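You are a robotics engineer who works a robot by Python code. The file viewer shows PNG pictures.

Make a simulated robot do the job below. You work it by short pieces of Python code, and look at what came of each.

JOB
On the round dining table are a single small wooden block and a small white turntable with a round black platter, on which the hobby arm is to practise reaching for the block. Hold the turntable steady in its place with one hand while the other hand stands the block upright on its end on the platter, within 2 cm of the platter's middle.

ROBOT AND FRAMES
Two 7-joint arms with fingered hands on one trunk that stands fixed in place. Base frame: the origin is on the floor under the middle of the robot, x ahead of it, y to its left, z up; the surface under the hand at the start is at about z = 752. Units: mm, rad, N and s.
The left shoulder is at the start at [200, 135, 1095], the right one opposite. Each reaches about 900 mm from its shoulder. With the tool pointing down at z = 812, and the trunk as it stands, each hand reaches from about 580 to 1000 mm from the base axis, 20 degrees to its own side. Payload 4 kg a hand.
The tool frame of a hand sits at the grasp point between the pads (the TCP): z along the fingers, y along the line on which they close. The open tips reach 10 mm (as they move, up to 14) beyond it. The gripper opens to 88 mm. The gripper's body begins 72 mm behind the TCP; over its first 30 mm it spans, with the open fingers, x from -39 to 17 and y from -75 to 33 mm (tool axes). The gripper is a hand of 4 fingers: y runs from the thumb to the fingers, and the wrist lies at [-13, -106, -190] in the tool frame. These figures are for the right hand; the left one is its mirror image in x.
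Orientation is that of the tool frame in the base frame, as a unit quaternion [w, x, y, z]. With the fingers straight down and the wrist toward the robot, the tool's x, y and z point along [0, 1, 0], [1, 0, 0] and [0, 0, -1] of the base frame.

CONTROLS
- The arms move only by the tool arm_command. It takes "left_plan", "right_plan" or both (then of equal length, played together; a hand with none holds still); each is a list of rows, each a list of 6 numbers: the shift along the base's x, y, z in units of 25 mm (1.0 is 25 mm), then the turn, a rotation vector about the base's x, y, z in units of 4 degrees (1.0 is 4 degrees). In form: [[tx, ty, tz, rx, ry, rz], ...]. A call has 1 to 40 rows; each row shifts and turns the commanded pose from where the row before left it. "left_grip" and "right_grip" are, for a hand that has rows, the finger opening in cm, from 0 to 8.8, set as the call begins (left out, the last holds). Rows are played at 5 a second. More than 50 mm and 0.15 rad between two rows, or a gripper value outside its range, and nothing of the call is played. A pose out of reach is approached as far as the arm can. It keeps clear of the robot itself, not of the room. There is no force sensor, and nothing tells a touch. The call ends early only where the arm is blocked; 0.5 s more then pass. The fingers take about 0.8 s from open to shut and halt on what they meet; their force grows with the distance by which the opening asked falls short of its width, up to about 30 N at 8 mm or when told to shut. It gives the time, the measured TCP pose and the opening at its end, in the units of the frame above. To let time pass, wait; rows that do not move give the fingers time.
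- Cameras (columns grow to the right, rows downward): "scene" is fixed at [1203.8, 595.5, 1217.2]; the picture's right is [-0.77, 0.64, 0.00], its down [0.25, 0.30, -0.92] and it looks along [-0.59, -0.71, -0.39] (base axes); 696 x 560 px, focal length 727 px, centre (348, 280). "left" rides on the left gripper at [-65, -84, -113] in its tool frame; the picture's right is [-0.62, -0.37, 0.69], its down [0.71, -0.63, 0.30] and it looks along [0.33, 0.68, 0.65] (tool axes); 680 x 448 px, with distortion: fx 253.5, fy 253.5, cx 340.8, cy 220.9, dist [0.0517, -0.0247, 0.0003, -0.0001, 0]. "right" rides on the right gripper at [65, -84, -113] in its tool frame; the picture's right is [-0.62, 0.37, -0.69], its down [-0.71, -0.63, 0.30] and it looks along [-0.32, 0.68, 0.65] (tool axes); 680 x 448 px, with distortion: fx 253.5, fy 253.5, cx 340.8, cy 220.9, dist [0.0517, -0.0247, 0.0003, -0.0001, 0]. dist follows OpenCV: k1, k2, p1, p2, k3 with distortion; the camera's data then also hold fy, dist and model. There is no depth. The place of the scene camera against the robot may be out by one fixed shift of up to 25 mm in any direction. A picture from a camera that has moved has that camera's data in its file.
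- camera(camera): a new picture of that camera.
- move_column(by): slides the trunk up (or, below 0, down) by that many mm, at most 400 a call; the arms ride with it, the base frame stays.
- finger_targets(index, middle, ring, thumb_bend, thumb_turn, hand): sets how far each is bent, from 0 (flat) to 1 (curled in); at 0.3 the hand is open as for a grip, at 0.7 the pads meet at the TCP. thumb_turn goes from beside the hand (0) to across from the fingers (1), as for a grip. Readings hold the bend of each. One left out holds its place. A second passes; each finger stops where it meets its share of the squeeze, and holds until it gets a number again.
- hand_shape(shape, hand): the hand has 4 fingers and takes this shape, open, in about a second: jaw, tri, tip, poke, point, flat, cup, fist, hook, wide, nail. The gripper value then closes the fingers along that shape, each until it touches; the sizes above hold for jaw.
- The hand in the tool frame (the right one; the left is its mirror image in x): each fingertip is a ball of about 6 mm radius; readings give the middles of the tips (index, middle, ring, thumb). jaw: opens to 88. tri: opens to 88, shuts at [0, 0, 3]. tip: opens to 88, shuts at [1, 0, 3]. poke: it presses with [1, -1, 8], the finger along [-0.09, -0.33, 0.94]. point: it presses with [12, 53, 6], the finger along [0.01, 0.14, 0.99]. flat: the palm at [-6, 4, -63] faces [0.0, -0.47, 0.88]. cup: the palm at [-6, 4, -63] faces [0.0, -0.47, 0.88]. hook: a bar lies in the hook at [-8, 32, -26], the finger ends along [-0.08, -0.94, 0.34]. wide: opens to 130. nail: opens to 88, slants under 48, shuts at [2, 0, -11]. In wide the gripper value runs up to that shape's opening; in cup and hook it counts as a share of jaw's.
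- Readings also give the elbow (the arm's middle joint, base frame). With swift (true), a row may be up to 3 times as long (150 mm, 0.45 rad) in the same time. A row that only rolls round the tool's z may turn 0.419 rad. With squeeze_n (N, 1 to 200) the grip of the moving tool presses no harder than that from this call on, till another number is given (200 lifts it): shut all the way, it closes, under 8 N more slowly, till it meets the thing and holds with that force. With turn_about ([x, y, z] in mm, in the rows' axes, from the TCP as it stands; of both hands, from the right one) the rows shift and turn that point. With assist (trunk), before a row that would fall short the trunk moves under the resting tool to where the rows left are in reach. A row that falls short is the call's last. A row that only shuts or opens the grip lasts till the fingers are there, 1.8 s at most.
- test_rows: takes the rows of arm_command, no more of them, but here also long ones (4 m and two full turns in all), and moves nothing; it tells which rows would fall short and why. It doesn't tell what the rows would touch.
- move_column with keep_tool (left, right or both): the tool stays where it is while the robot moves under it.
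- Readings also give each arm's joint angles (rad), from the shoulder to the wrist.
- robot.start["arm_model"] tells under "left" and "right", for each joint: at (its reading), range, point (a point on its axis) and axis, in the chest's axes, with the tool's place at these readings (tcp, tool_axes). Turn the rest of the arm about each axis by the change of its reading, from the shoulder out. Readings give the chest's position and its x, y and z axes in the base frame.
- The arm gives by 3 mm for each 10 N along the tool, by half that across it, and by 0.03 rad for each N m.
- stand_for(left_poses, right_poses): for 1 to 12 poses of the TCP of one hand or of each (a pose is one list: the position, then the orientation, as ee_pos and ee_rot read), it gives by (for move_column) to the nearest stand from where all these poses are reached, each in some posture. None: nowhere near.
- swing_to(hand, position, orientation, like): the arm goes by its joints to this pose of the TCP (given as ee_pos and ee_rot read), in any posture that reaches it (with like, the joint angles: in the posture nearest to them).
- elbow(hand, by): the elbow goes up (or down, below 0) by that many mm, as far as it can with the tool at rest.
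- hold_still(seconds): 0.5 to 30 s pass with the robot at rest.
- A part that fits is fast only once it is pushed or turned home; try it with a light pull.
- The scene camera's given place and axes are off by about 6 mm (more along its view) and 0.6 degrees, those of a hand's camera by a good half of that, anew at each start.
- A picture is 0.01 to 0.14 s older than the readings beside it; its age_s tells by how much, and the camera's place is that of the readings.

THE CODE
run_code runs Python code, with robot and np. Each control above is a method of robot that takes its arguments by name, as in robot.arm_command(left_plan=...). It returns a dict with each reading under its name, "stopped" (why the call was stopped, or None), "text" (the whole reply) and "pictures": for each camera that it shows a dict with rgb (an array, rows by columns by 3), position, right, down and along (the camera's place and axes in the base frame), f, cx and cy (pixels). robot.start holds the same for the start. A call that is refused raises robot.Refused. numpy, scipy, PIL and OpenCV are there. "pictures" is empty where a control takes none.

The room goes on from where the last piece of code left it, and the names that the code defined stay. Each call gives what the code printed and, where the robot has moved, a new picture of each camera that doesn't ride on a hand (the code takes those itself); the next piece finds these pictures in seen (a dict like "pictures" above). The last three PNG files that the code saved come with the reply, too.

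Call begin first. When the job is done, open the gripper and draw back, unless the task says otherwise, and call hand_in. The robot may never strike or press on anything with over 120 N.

Request:
begin()

```text
The code runs in /workdir/runs/start0.
time_s: 0.0
left_ee_pos: [602.7, 213.7, 1143.0]
left_ee_rot: [0.0, 0.707, 0.708, -0.001]
left_width: 87.7
left_shape: jaw
left_bend: [0.3, 0.3, 0.3, 0.3, 0.97]
left_fingertips: [[-5.0, 49.0, 1.9], [9.5, 50.4, 2.4], [22.8, 49.9, 0.1], [0.3, -49.6, 1.7]]
left_joint angles: [0.215, -0.07, -0.08, 2.149, 0.387, 0.468, -0.592]
left_elbow: [210.5, 140.6, 1456.1]
right_ee_pos: [571.3, -285.6, 1045.0]
right_ee_rot: [0.0, 0.706, 0.708, 0.0]
right_width: 87.5
right_shape: jaw
right_bend: [0.3, 0.3, 0.3, 0.3, 0.97]
right_fingertips: [[5.3, 49.1, 2.4], [-9.5, 50.0, 3.4], [-23.0, 49.8, -0.1], [0.3, -50.3, 1.0]]
right_joint angles: [0.347, 0.096, -0.216, 2.323, 1.168, 0.375, -1.595]
right_elbow: [264.9, -165.2, 1449.2]
trunk travel left (down, up): [-550.0, 220.0]
chest position: [202.1, -0.8, 1095.6]
chest axes: [[1.0, 0.0004, -0.0012], [-0.0004, 1.0, 0.0001], [0.0012, -0.0001, 1.0]]
at 0 s; pictures: scene
```

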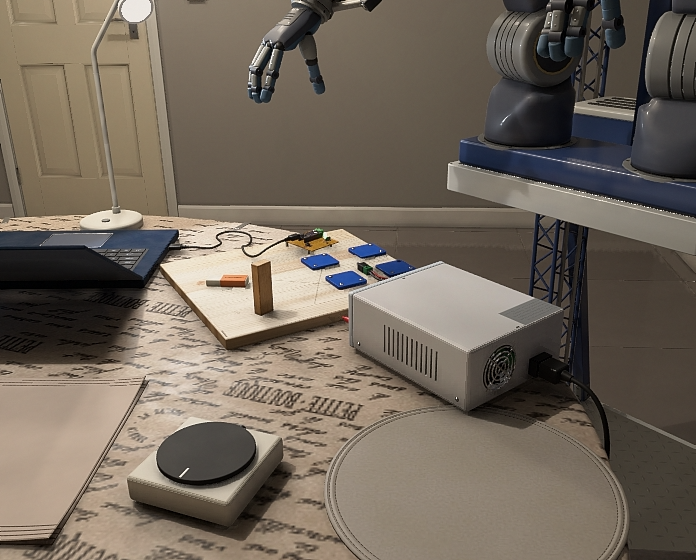

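```python
from PIL import Image
import cv2, json
print(robot.start.keys())
print(robot.start['arm_model'])
P={}
for c in ['scene','left','right']:
    r=robot.camera(camera=c)
    p=r['pictures'][c]; P[c]=p
    print(c,{k:v for k,v in p.items() if k!='rgb'})
    im=Image.fromarray(p['rgb']); im=im.resize((im.width*2,im.height*2),Image.LANCZOS); im.save(c+'.png')
```

```text
dict_keys(['stopped', 'text', 'time_s', 'left_ee_pos', 'left_ee_rot', 'left_width', 'left_shape', 'left_bend', 'left_fingertips', 'left_joint angles', 'left_elbow', 'right_ee_pos', 'right_ee_rot', 'right_width', 'right_shape', 'right_bend', 'right_fingertips', 'right_joint angles', 'right_elbow', 'trunk travel left (down, up)', 'chest position', 'chest axes', 'pictures', 'arm_model'])
{'left': {'at': [0.21537, -0.06929, -0.08081, 2.14902, 0.38816, 0.4681, -0.59167], 'range': [[-2.16421, 2.16421], [-1.46608, 2.05949], [-2.56563, 2.56563], [0.03491, 2.56563], [-2.86234, 2.86234], [-2.00713, 2.00713], [-3.00197, 3.00197]], 'point': [[-1.1, 135.1, -149.5], [-1.3, 135.1, 0.5], [-8.7, 133.5, 108.4], [9.2, 140.5, 362.6], [111.9, 171.7, 345.2], [293.8, 226.5, 239.5], [336.0, 226.5, 183.7]], 'axis': [[-0.0012, 0.0001, 1.0], [-0.2136, 0.9769, -0.0003], [0.0689, 0.0147, -0.9975], [-0.2916, 0.9565, -0.006], [-0.8366, -0.252, 0.4864], [-0.4454, 0.8298, -0.3362], [-0.6028, -0.0002, 0.7979]], 'slides': [False, False, False, False, False, False, False], 'tcp': [399.9, 213.9, 49.8], 'tool_axes': [[-0.0005, 1.0, 0.0], [1.0, 0.0005, 0.0012], [0.0012, 0.0, -1.0]]}, 'right': {'at': [0.34802, 0.09564, -0.2159, 2.32303, 1.16693, 0.37594, -1.59558], 'range': [[-2.16421, 2.16421], [-1.46608, 2.05949], [-2.56563, 2.56563], [0.03491, 2.56563], [-2.86234, 2.86234], [-2.00713, 2.00713], [-3.00197, 3.00197]], 'point': [[-1.1, -134.9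, -149.5], [-1.3, -134.9, 0.5], [8.3, -138.4, 108.2], [61.8, -166.4, 355.9], [142.1, -218.3, 304.0], [262.4, -298.0, 141.5], [304.5, -298.0, 85.7]], 'axis': [[0.0012, -0.0001, -1.0], [0.3411, 0.94, 0.0003], [0.0886, -0.0325, 0.9955], [0.5336, 0.8455, -0.0199], [0.5535, -0.3669, -0.7477], [0.7977, -0.0244, 0.6025], [0.6027, 0.0001, -0.798]], 'slides': [False, False, False, False, False, False, False], 'tcp': [368.5, -285.4, -48.2], 'tool_axes': [[-0.0003, 1.0, -0.0001], [1.0, 0.0003, 0.0011], [0.0011, -0.0001, -1.0]]}}
scene {'position': array([1203.8,  595.5, 1217.2]), 'right': array([-0.7676,  0.641 ,  0.    ]), 'down': array([ 0.2485,  0.2976, -0.9218]), 'along': array([-0.5908, -0.7075, -0.3877]), 'f': 726.9, 'cx': 348.0, 'cy': 280.0, 'age_s': 0.113}
left {'position': array([ 517.8,  148.7, 1255.9]), 'right': array([-0.3695, -0.6198, -0.6923]), 'down': array([-0.6308,  0.7144, -0.303 ]), 'along': array([ 0.6823,  0.3247, -0.6549]), 'f': 253.5, 'cx': 340.8, 'cy': 220.9, 'fy': 253.5, 'dist': array([ 0.0517, -0.0247,  0.0003, -0.0001,  0.    ]), 'model': 'radial', 'age_s': 0.11}
right {'position': array([ 485.6, -221.2, 1157.5]), 'right': array([ 0.37  , -0.6193,  0.6924]), 'down': array([-0.6294, -0.7154, -0.3035]), 'along': array([ 0.6833, -0.3235, -0.6545]), 'f': 253.5, 'cx': 340.8, 'cy': 220.9, 'fy': 253.5, 'dist': array([ 0.0517, -0.0247,  0.0003, -0.0001,  0.    ]), 'model': 'radial', 'age_s': 0.107}
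at 0 s; pictures: scene.png, left.png, right.png
```

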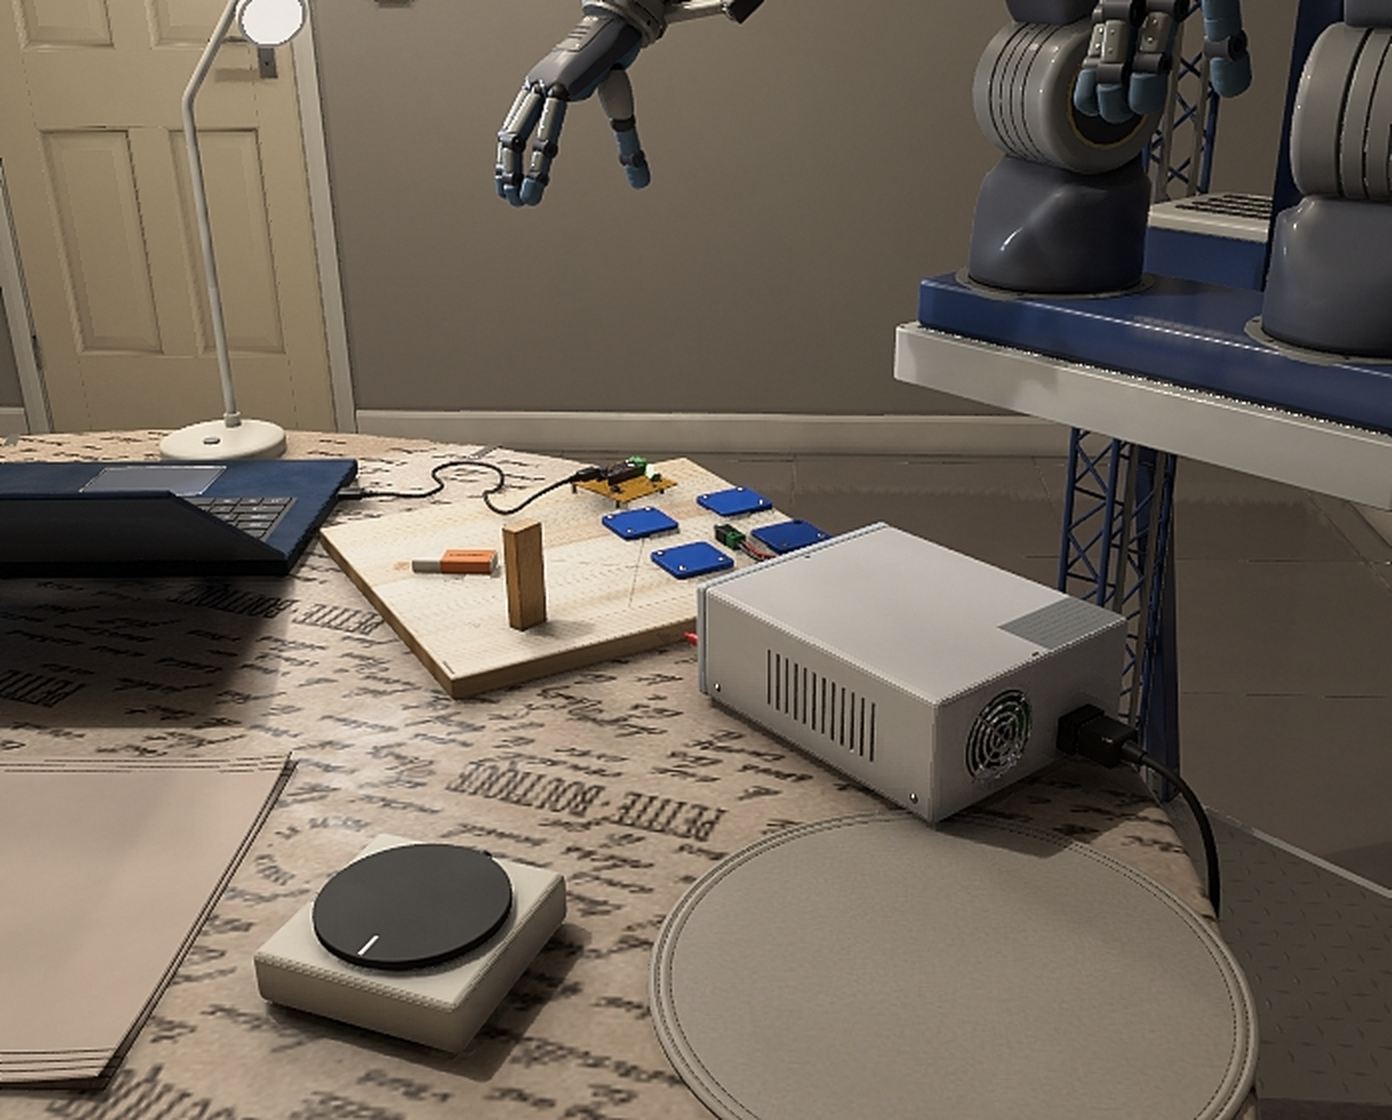

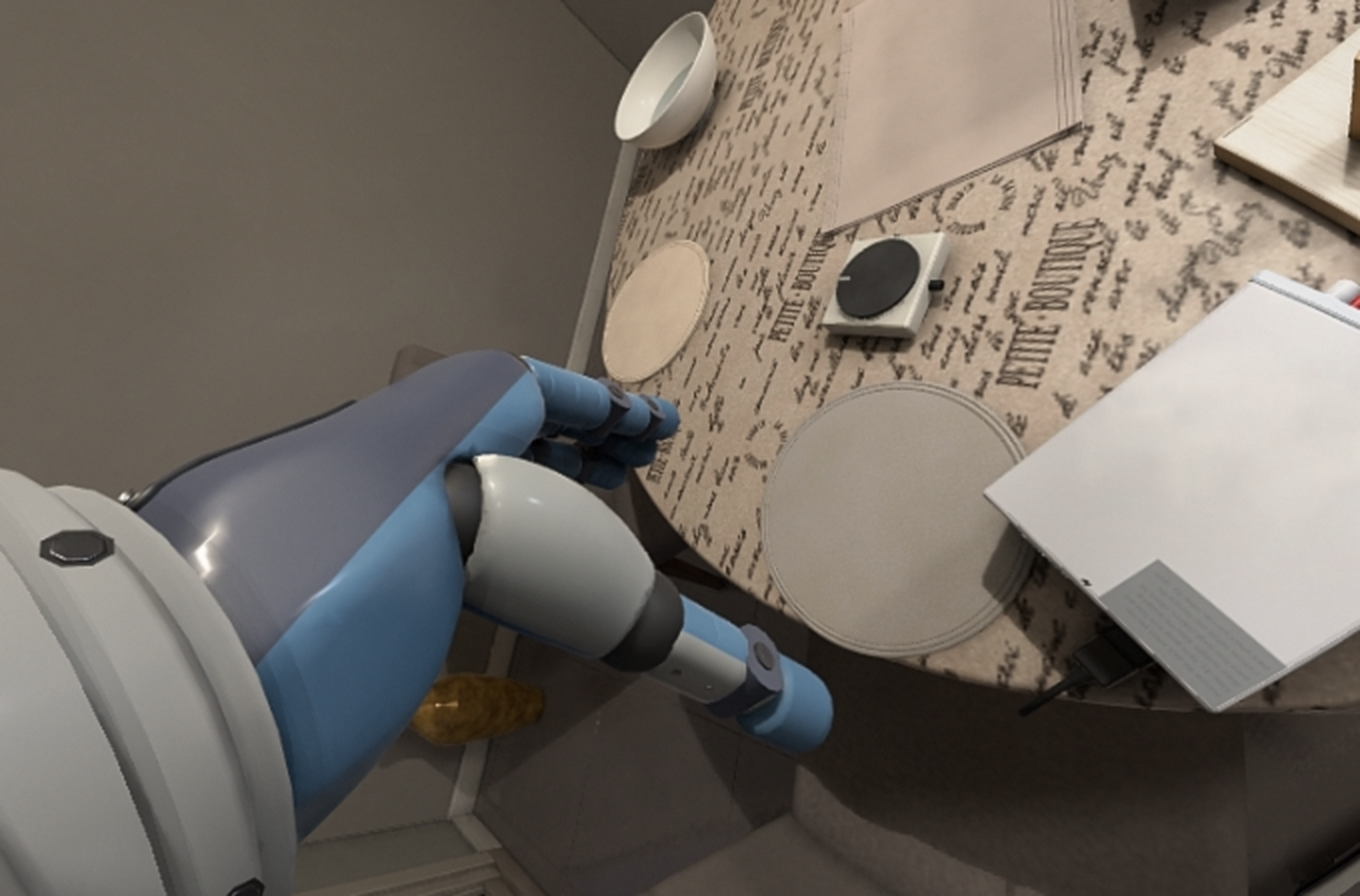

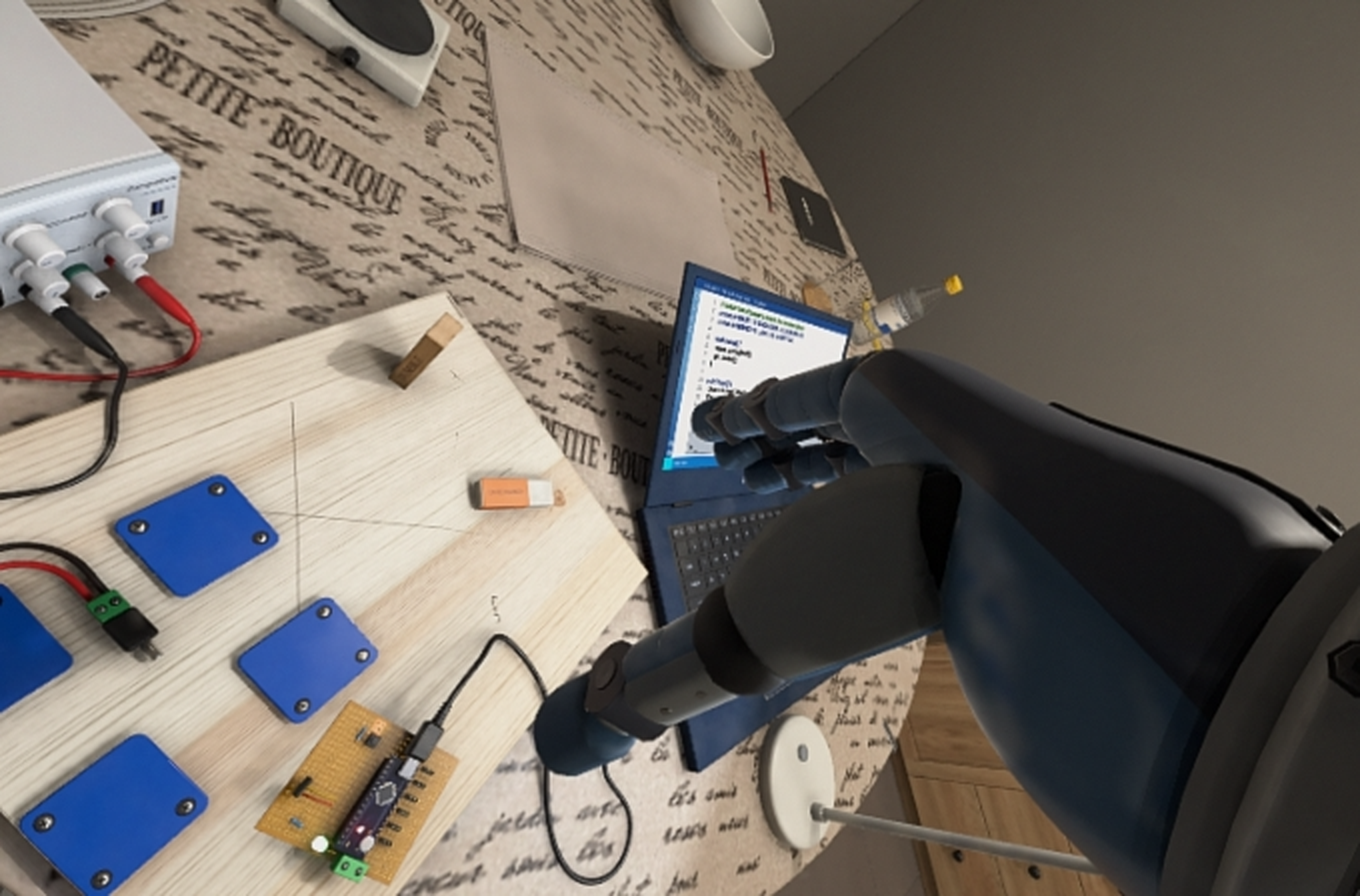

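```python
from scipy.spatial.transform import Rotation as Rot
from PIL import ImageDraw
def ray(p,u,v):
    if 'dist' in p:
        K=np.array([[p['f'],0,p['cx']],[0,p.get('fy',p['f']),p['cy']],[0,0,1.]])
        x,y=cv2.undistortPoints(np.array([[[u,v]]],float),K,np.array(p['dist'],float))[0,0]
    else:
        x,y=(u-p['cx'])/p['f'],(v-p['cy'])/p['f']
    d=np.array(p['right'])*x+np.array(p['down'])*y+np.array(p['along'])
    return np.array(p['position'],float),d/np.linalg.norm(d)
def onz(p,u,v,z):
    o,d=ray(p,u,v); return o+d*(z-o[2])/d[2]
def proj(p,X):
    X=np.atleast_2d(np.array(X,float))-np.array(p['position'])
    c=np.stack([X@p['right'],X@p['down'],X@p['along']],1)
    if 'dist' in p:
        K=np.array([[p['f'],0,p['cx']],[0,p.get('fy',p['f']),p['cy']],[0,0,1.]])
        return cv2.projectPoints(c,np.zeros(3),np.zeros(3),K,np.array(p['dist'],float))[0][:,0]
    return np.stack([c[:,0]/c[:,2]*p['f']+p['cx'],c[:,1]/c[:,2]*p['f']+p['cy']],1)
def tri(obs):
    A=np.zeros((3,3));b=np.zeros(3);L=[]
    for p,u,v in obs:
        o,d=ray(p,u,v);M=np.eye(3)-np.outer(d,d);A+=M;b+=M@o;L.append((o,M))
    X=np.linalg.solve(A,b)
    return X,[round(float(np.linalg.norm(M@(X-o))),1) for o,M in L]
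def crop(p,box,s,name=None,grid=10,pts=None,gain=1.0):
    x0,y0,x1,y1=box
    a=np.clip(p['rgb'].astype(float)*gain,0,255).astype(np.uint8)
    im=Image.fromarray(a).crop(box).resize(((x1-x0)*s,(y1-y0)*s),Image.BICUBIC)
    d=ImageDraw.Draw(im)
    if grid:
        for x in range((x0//grid+1)*grid,x1,grid):
            X=(x-x0+.5)*s; d.line([X,0,X,8],fill=(255,255,0)); d.text((X+2,8),str(x),fill=(255,255,0))
        for y in range((y0//grid+1)*grid,y1,grid):
            Y=(y-y0+.5)*s; d.line([0,Y,8,Y],fill=(255,255,0)); d.text((10,Y-4),str(y),fill=(255,255,0))
    if pts is not None:
        for u,v in pts:
            X=(u-x0+.5)*s;Y=(v-y0+.5)*s; d.ellipse([X-2,Y-2,X+2,Y+2],fill=(255,0,0))
    if name: im.save(name)
    return im
def side(ims,name):
    W=sum(i.width for i in ims);H=max(i.height for i in ims);o=Image.new('RGB',(W,H));x=0
    for i in ims:o.paste(i,(x,0));x+=i.width
    o.save(name)
side([crop(P['scene'],(235,250,290,325),10),crop(P['right'],(180,145,245,205),10)],'a.png')
crop(P['scene'],(115,405,300,540),6,'b.png')
side([crop(P['left'],(400,105,485,180),8),crop(P['right'],(130,0,235,65),7)],'c.png')
```

```text
at 0 s; pictures: a.png, b.png, c.png
```

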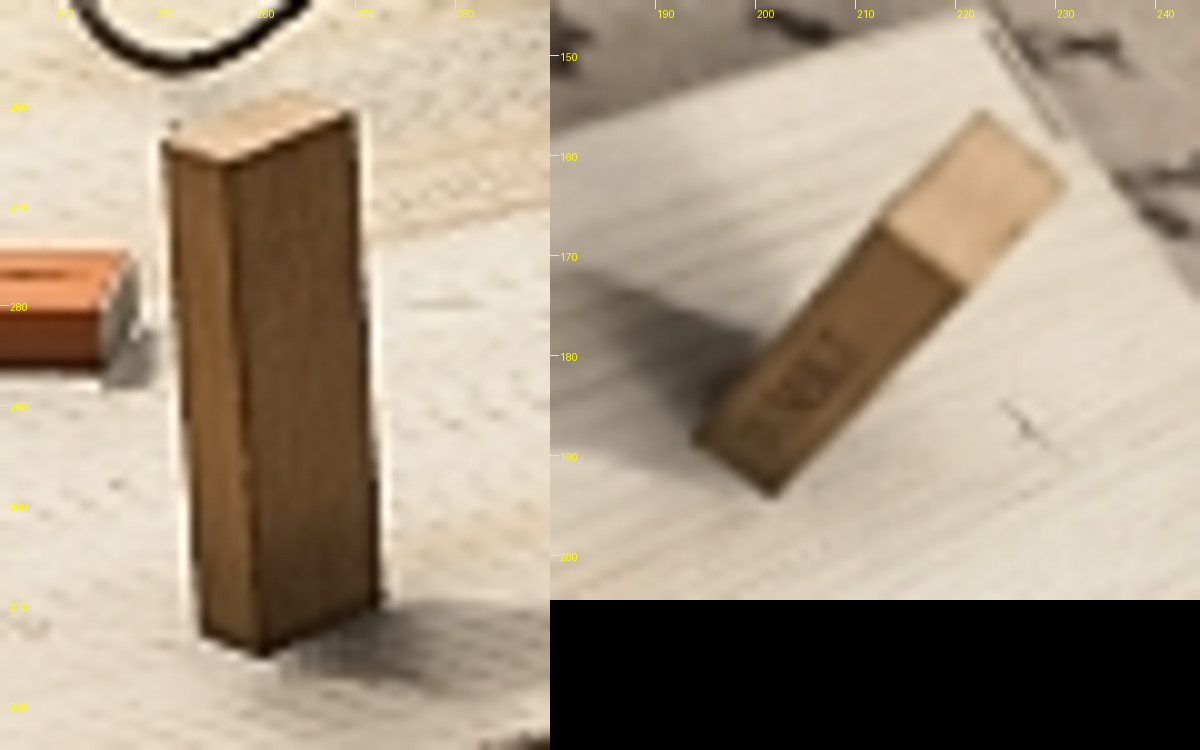

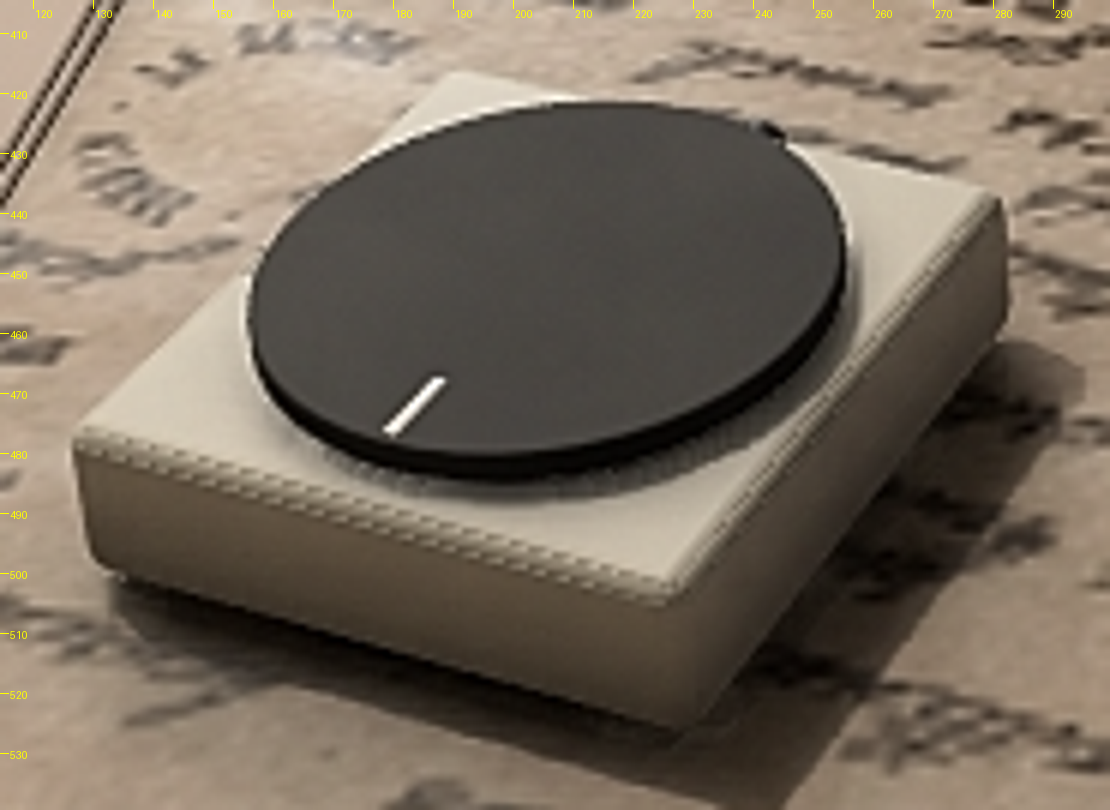

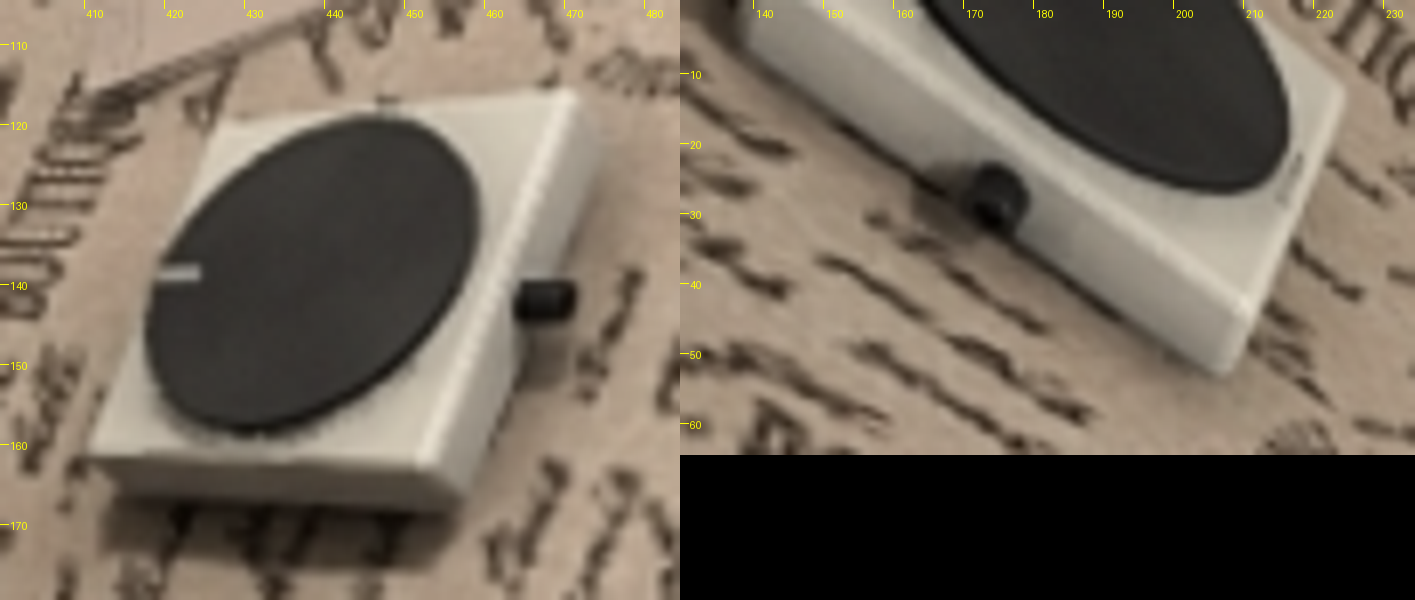

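```python
S,L,R=P['scene'],P['left'],P['right']
np.set_printoptions(precision=1,suppress=True)
# turntable top corners
print('A (scene 126,478) ',tri([(S,126.5,477.5),(L,426.5,119.5),(R,224.5,12.5)]))
print('B (226,503)',tri([(S,226,503),(L,410,161)]))
print('C (281,437)',tri([(S,281,437),(L,453,162)]))
print('D (190,416)',tri([(S,190,416),(L,470.5,116),(R,210,43.5)]))
print('D LR',tri([(L,470.5,116),(R,210,43.5)]), 'A LR',tri([(L,426.5,119.5),(R,224.5,12.5)]))
print('mark',tri([(S,183.5,472),(L,422,138.5)]))
print('platter',tri([(S,205,450),(L,438,138)]))
print('knob',tri([(L,470,142),(R,174,30)]))
# block top corners
for s,r in [((249.7,263.5),(231.3,163)),((256,266),(222.8,155.5)),((269,260.7),(212.3,166.3)),((263,258.5),(221.3,173.3))]:
    print(tri([(S,*s),(R,*r)]))
print('bottom',tri([(S,272,309.5),(R,193.5,188.3)]))
print('board corner',tri([(S,227,341),(R,223,146),(L,607,71.5)]))
```

```text
A (scene 126,478)  (array([1009.5,   47.7,  789.8]), [2.0, 0.7, 1.5])
B (226,503) (array([958.9, 140.1, 792.4]), [2.5, 2.5])
C (281,437) (array([866.2,  89.6, 792.7]), [1.6, 1.6])
D (190,416) (array([916.5,  -0.6, 790.9]), [4.0, 2.3, 2.5])
D LR (array([918. ,   1. , 787.3]), [0.7, 0.7]) A LR (array([1009.4,   48.5,  788.9]), [0.6, 0.6])
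mark (array([971.1,  87. , 799.9]), [2.3, 2.3])
platter (array([937.9,  67.5, 797.4]), [2.6, 2.6])
knob (array([882.2,  40. , 775.4]), [0.2, 0.2])
(array([ 717.9, -188.1,  855.7]), [3.8, 3.8])
(array([ 716.3, -174.9,  855.8]), [3.8, 3.8])
(array([ 692.5, -178.9,  856.3]), [3.9, 3.9])
(array([ 694.4, -191.3,  856.3]), [3.7, 3.7])
bottom (array([ 692.2, -178.2,  783.6]), [3.4, 3.4])
board corner (array([ 787. , -146.5,  776.6]), [2.9, 1.8, 3.6])
at 0 s; pictures: none, as the robot has not moved
```

```python
print('PS top near',tri([(S,468,352),(L,492.5,246.5)]))
print('PS top rear right',tri([(S,564,310),(L,606,356)]))
print('PS top front left',tri([(S,351,292),(L,632,135),(R,89,82)]))
print('PS bottom near',onz(S,467,411,752))
print('PS top far',onz(S,442,261,850))
print('laptop lid corner',tri([(S,85,246),(R,343,131)]))
print('laptop hinge corner',tri([(S,143,284),(R,321,255)]))
print('laptop front corner',tri([(S,178,231),(R,347,385)]))
print('lamp base',tri([(S,116,210),(R,409,406)]))
print('eraser',tri([(S,234,278),(R,252,246)]))
for z in (752,): 
    print('mat corner',tri([(S,146,377),(L,541,63),(R,259,124)]))
crop(S,(0,0,400,300),3,'a.png',grid=50)
```

```text
PS top near (array([669.4, 157.7, 848.3]), [2.8, 2.8])
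PS top rear right (array([512.3, 164.8, 853.4]), [0.8, 0.8])
PS top front left (array([664.4, -42.4, 846.1]), [3.4, 3.8, 2.4])
PS bottom near [639.6 134.4 752. ]
PS top far [500.4 -43.1 850. ]
laptop lid corner (array([ 911.6, -258.1,  906.2]), [2.5, 2.5])
laptop hinge corner (array([ 779.7, -412.8,  770.6]), [0.1, 0.1])
laptop front corner (array([ 622.6, -590.9,  774.3]), [3.2, 3.2])
lamp base (array([ 667.3, -766.9,  782.6]), [1.8, 1.8])
eraser (array([ 683. , -293.7,  791.6]), [2.9, 2.9])
mat corner (array([ 901.3, -144.1,  765.4]), [4.5, 5.5, 2.7])
at 0 s; pictures: a.png
```

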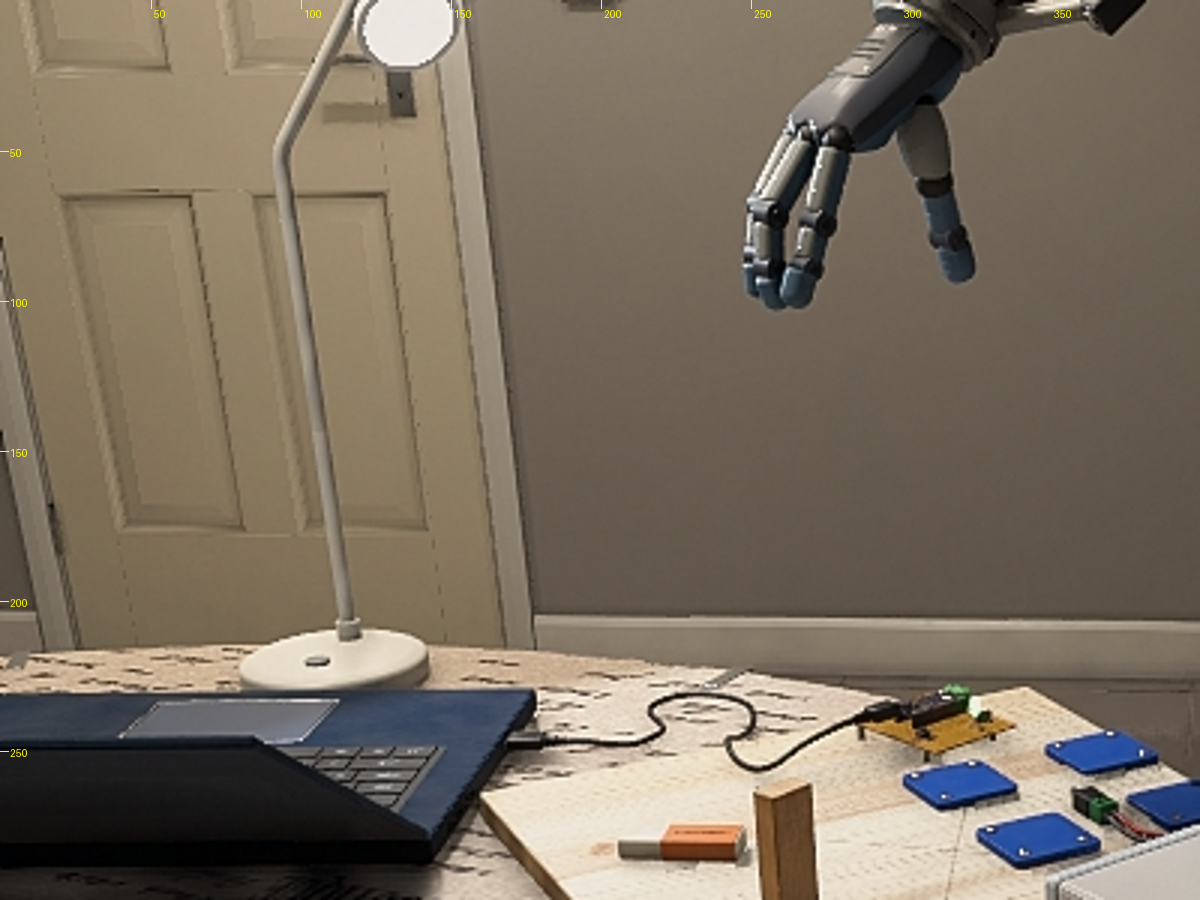

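```python
st=dict(robot.start)
def upd(r):
    for k,v in r.items():
        if k not in('pictures','text'): st[k]=v
    return r
def Rq(q): return Rot.from_quat([q[1],q[2],q[3],q[0]])
def qR(R):
    q=R.as_quat(); return [float(q[3]),float(q[0]),float(q[1]),float(q[2])]
def pose(h): return np.array(st[h+'_ee_pos'],float),Rq(st[h+'_ee_rot'])
def ori(az,t):
    # tool y horizontal at azimuth az; tool z tilted by t toward the left of y (t<0: toward the right)
    a=np.radians(az);t=np.radians(t)
    y=np.array([np.cos(a),np.sin(a),0]);l=np.array([-np.sin(a),np.cos(a),0])
    z=l*np.sin(t)+np.array([0,0,-np.cos(t)])
    return Rot.from_matrix(np.stack([np.cross(y,z),y,z],1))
def rows(p0,R0,p1,R1,step=25,astep=6,n=None):
    d=np.array(p1,float)-p0; rv=np.degrees((R1*R0.inv()).as_rotvec())
    if n is None: n=int(max(1,np.ceil(np.linalg.norm(d)/step),np.ceil(np.linalg.norm(rv)/astep)))
    return [[float(x) for x in list(d/n/25)+list(rv/n/4)]]*n
def show(h):
    p,R=pose(h);M=R.as_matrix()
    print(h,p,'y',np.round(M[:,1],3).tolist(),'z',np.round(M[:,2],3).tolist(),'w',st[h+'_width'],'elbow',st[h+'_elbow'],'j',st[h+'_joint angles'],'t',st['time_s'])
def tips(h):
    p,R=pose(h); return p+R.apply(np.array(st[h+'_fingertips']))
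def move(h,p1,R1=None,step=25,astep=6,grip=None,**kw):
    p0,R0=pose(h)
    if R1 is None:R1=R0
    a={h+'_plan':rows(p0,R0,p1,R1,step,astep)}
    if grip is not None:a[h+'_grip']=grip
    r=upd(robot.arm_command(**a,**kw))
    if r['stopped']:print('STOPPED',r['stopped'])
    show(h);return r
def test(h,wps):
    p,R=pose(h);rr=[]
    for p1,R1 in wps:
        rr+=rows(p,R,p1,R1,n=6);p,R=np.array(p1,float),R1
    print(robot.test_rows(**{h+'_plan':rr})['text'])
def cam(c):
    r=upd(robot.camera(camera=c));return r['pictures'][c]
def big(p,name,s=2):
    im=Image.fromarray(p['rgb']);im.resize((im.width*s,im.height*s),Image.LANCZOS).save(name)
RL=ori(28.5,-45); RR=ori(-81,30); RP=ori(-5,30)
test('left',[((880,160,950),RL),((922,98,850),RL),((922,98,778),RL)])
test('right',[((660,-190,950),RR),((705,-183,832),RR),((705,-183,950),RR),((900,0,950),RP),((938,69,900),RP),((938,69,857),RP)])
print(proj(S,tips('right')), proj(S,tips('left')))
side([crop(S,(235,60,335,115),7),crop(S,(530,10,635,70),7)],'a.png')
```

```text
every row is in reach
left fingertips at the last pose, as now bent (base frame): [[966.0, 118.0, 781.0], [962.0, 126.0, 770.0], [957.0, 137.0, 762.0], [877.0, 74.0, 778.0]]
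every row is in reach
right fingertips at the last pose, as now bent (base frame): [[986.0, 70.0, 859.0], [986.0, 58.0, 851.0], [984.0, 45.0, 846.0], [887.0, 74.0, 857.0]]
[[268.1 107.7]
 [261.7 107.1]
 [256.5 103.4]
 [321.   99.1]] [[551.2  69.7]
 [564.4  72. ]
 [578.6  70.7]
 [619.   61.7]]
at 0 s; pictures: scene, a.png
```

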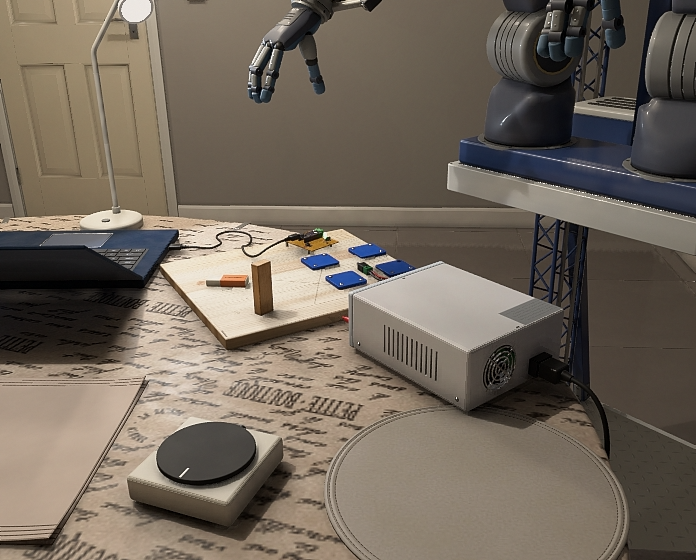

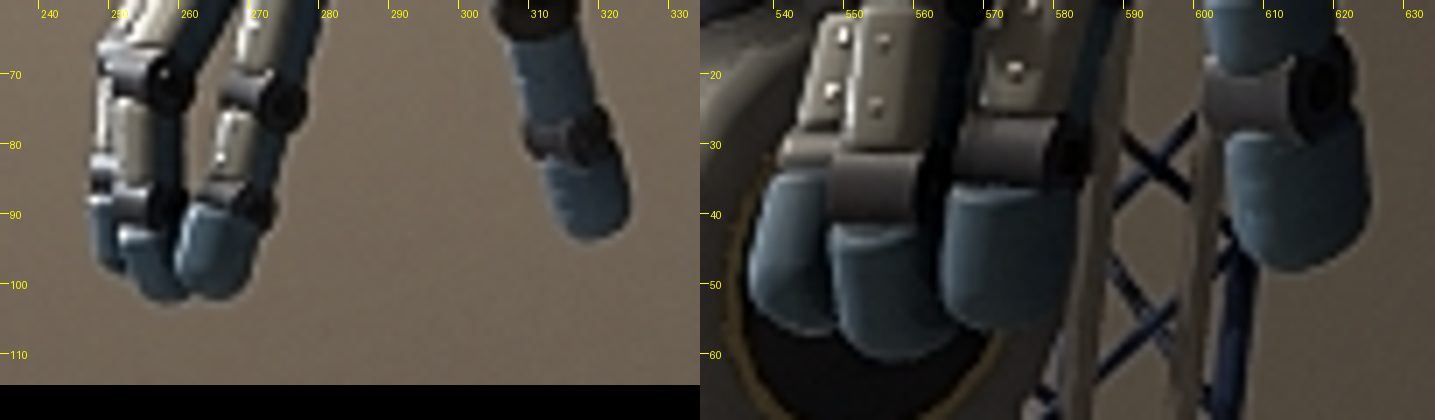

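```python
r=upd(robot.hand_shape(shape='wide',hand='left'));print(r['text'])
move('left',(850,190,1000),RL)
L1=cam('left');S1=cam('scene');T1=tips('left')
move('left',(900,135,880),RL)
L2=cam('left');S2=cam('scene');T2=tips('left')
big(L1,'a.png');big(L2,'b.png')
```

```text
time_s: 0.9
left_ee_pos: [602.7, 213.3, 1143.1]
left_ee_rot: [0.0, 0.707, 0.708, -0.001]
left_width: 126.4
left_shape: wide
left_bend: [0.13, 0.17, 0.13, 0.0, 1.0]
left_fingertips: [[-5.3, 69.8, -11.2], [9.7, 68.9, -8.8], [23.2, 70.3, -13.1], [0.0, -69.9, -11.8]]
left_joint angles: [0.215, -0.07, -0.08, 2.149, 0.386, 0.469, -0.588]
left_elbow: [209.9, 139.2, 1455.8]
right_ee_pos: [571.0, -286.1, 1045.0]
right_ee_rot: [0.0, 0.706, 0.708, 0.0]
right_width: 87.5
right_shape: jaw
right_bend: [0.3, 0.3, 0.3, 0.3, 0.97]
right_fingertips: [[5.3, 49.1, 2.4], [-9.5, 50.0, 3.4], [-23.0, 49.8, -0.1], [0.3, -50.3, 1.0]]
right_joint angles: [0.347, 0.096, -0.216, 2.323, 1.162, 0.377, -1.592]
right_elbow: [261.0, -165.5, 1451.9]
trunk travel left (down, up): [-550.0, 220.0]
chest position: [202.1, -0.9, 1095.6]
chest axes: [[1.0, 0.0, -0.0012], [0.0, 1.0, 0.0001], [0.0012, -0.0001, 1.0]]
left [ 849.7  190.6 1001.6] y [0.878, 0.478, 0.003] z [0.339, -0.617, -0.711] w 129.9 elbow [447.3, 227.9, 1341.4] j [0.372, 0.719, 0.159, 1.703, 1.965, 0.374, -1.36] t 4.4
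left [900.  135.1 881. ] y [0.88, 0.475, -0.006] z [0.333, -0.625, -0.706] w 129.9 elbow [524.1, 191.1, 1249.2] j [0.173, 1.035, 0.049, 1.496, 2.325, 0.433, -1.613] t 6.1
at 6 s; pictures: scene, a.png, b.png
```

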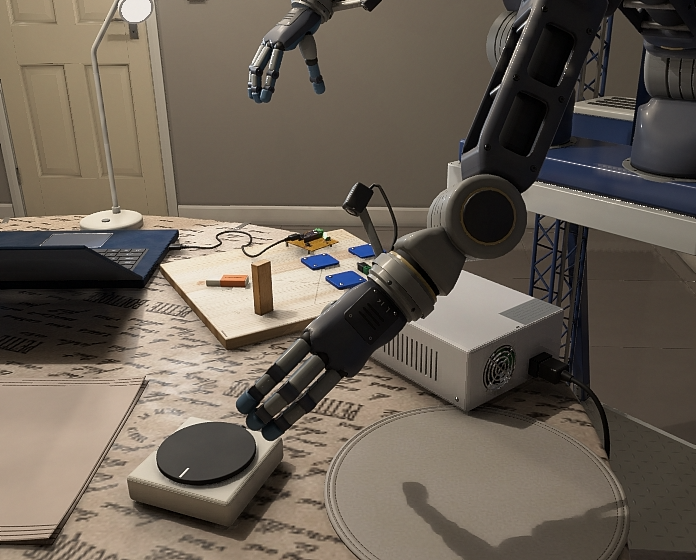

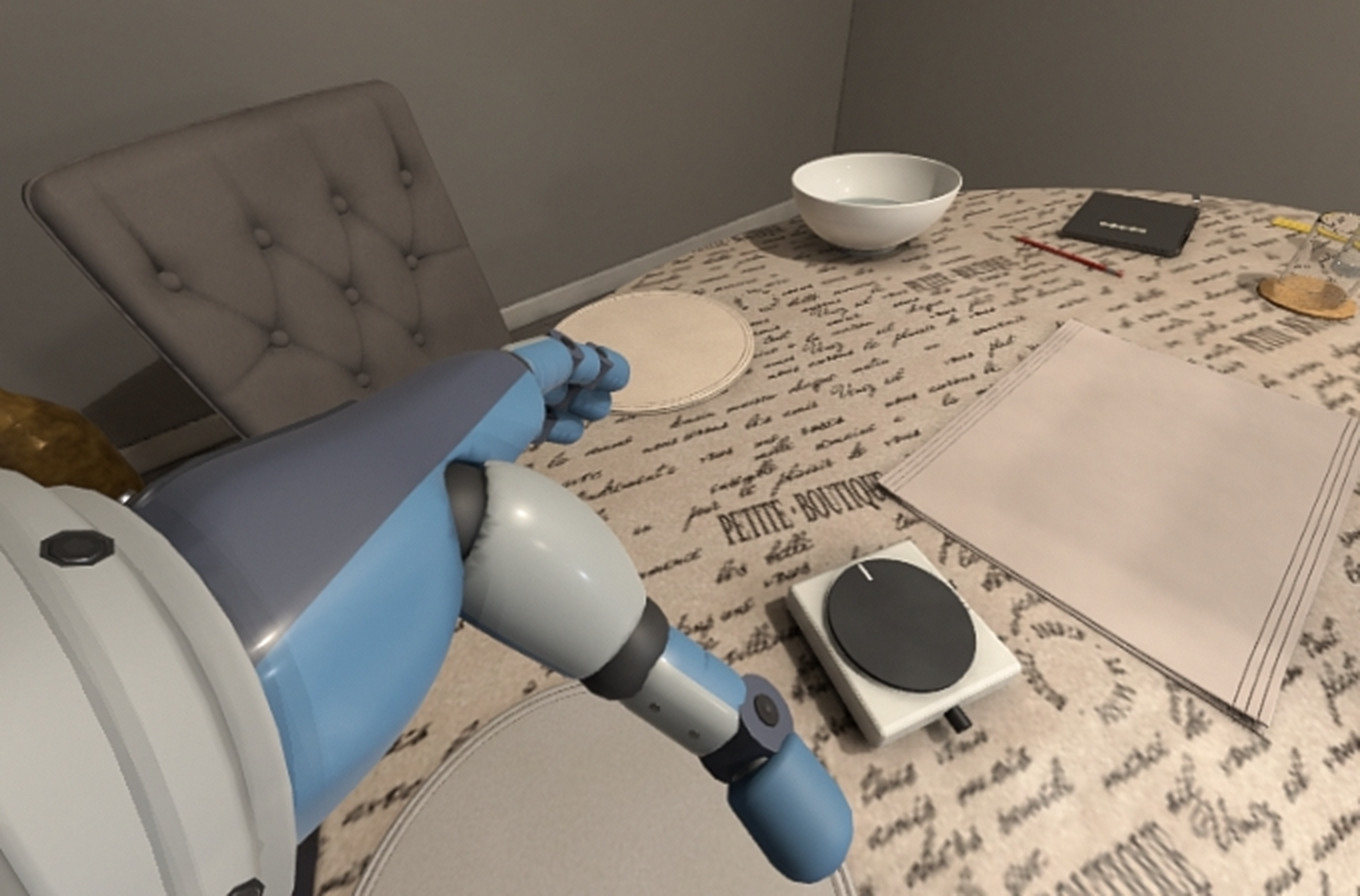

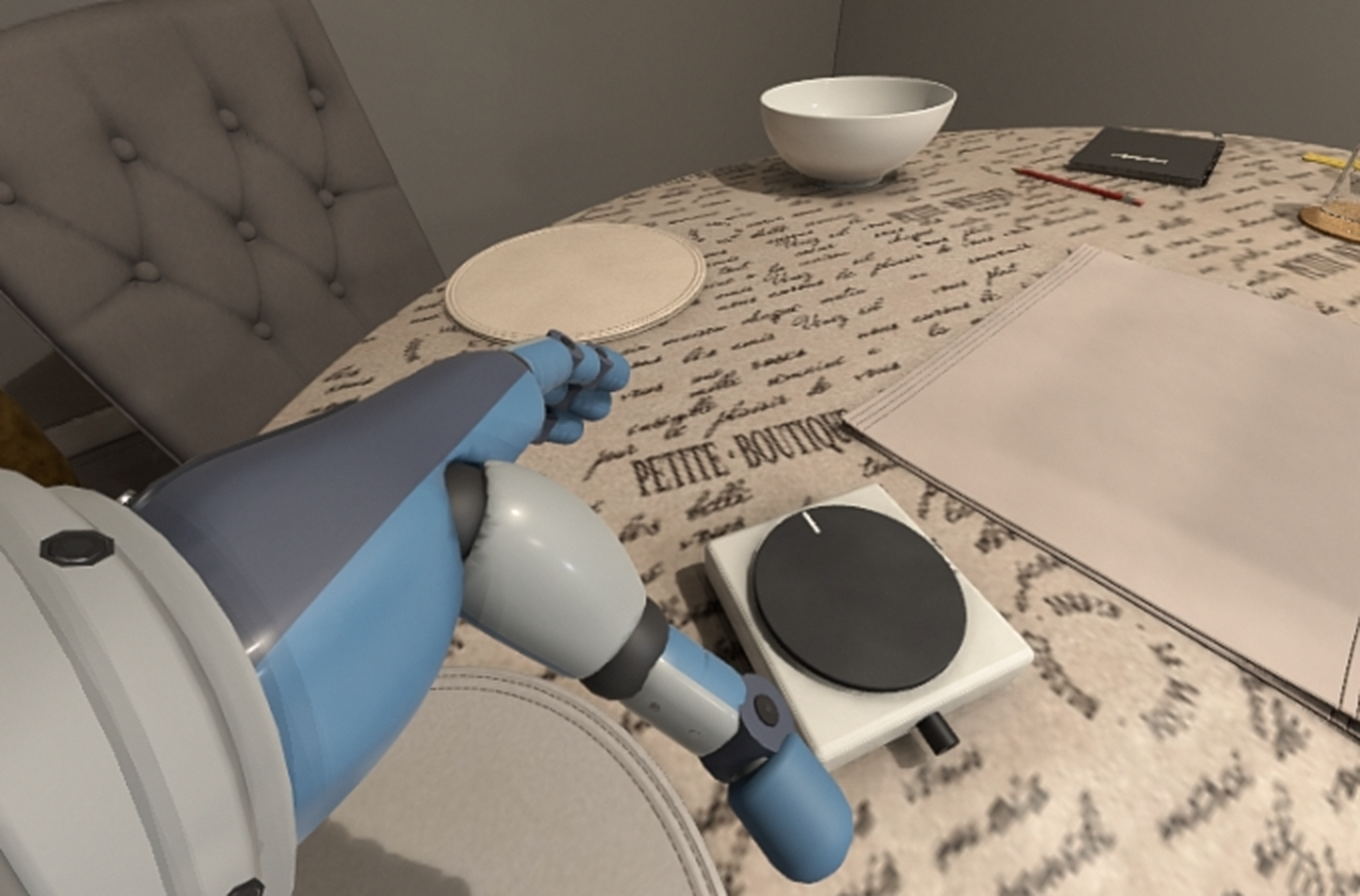

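```python
views={'left':[L,L1,L2],'right':[R]}
def snap(h):
    p=cam(h);p['tcp']=pose(h);views[h].append(p);return p
move('left',(840,80,900),RL);L3=snap('left');S3=cam('scene');T3=tips('left')
move('left',(900,170,900),ori(0,-25));L4=snap('left');S4=cam('scene');T4=tips('left')
move('left',(880,170,900),RL);L5=snap('left');S5=cam('scene');T5=tips('left')
r=upd(robot.hand_shape(shape='tri',hand='right'));print(r['right_fingertips'],r['right_bend'],r['right_width'])
move('right',(640,-230,980),ori(-30,10));R1=snap('right')
big(L3,'a.png');big(L4,'b.png');big(R1,'c.png')
```

```text
left [837.7  80.  900.6] y [0.878, 0.478, 0.001] z [0.339, -0.621, -0.707] w 129.9 elbow [501.1, 133.9, 1295.9] j [-0.023, 0.878, -0.086, 1.808, 2.618, 0.574, -1.772] t 7.4
left [903.5 169.6 898.2] y [1.0, 0.002, 0.004] z [0.004, -0.421, -0.907] w 129.9 elbow [525.9, 195.6, 1236.8] j [0.173, 1.072, -0.066, 1.169, 1.152, 0.569, -0.946] t 9.0
left [876.9 172.3 898.8] y [0.88, 0.475, -0.006] z [0.334, -0.628, -0.702] w 129.9 elbow [503.1, 232.6, 1269.8] j [0.33, 0.974, 0.169, 1.583, 2.269, 0.417, -1.689] t 10.5
[[6.7, 48.8, 1.9], [-6.9, 50.3, 3.5], [-21.6, -6.3, -41.3], [0.3, -50.3, 1.0]] [0.31, 0.3, 0.91, 0.3, 0.97] 86.2
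right [ 642.4 -230.6  979.5] y [0.867, -0.499, -0.001] z [0.085, 0.151, -0.985] w 86.2 elbow [353.6, -130.3, 1423.0] j [-0.14, 0.344, -0.442, 2.314, 2.545, 0.185, -2.166] t 13.8
at 14 s; pictures: scene, a.png, b.png, c.png
```

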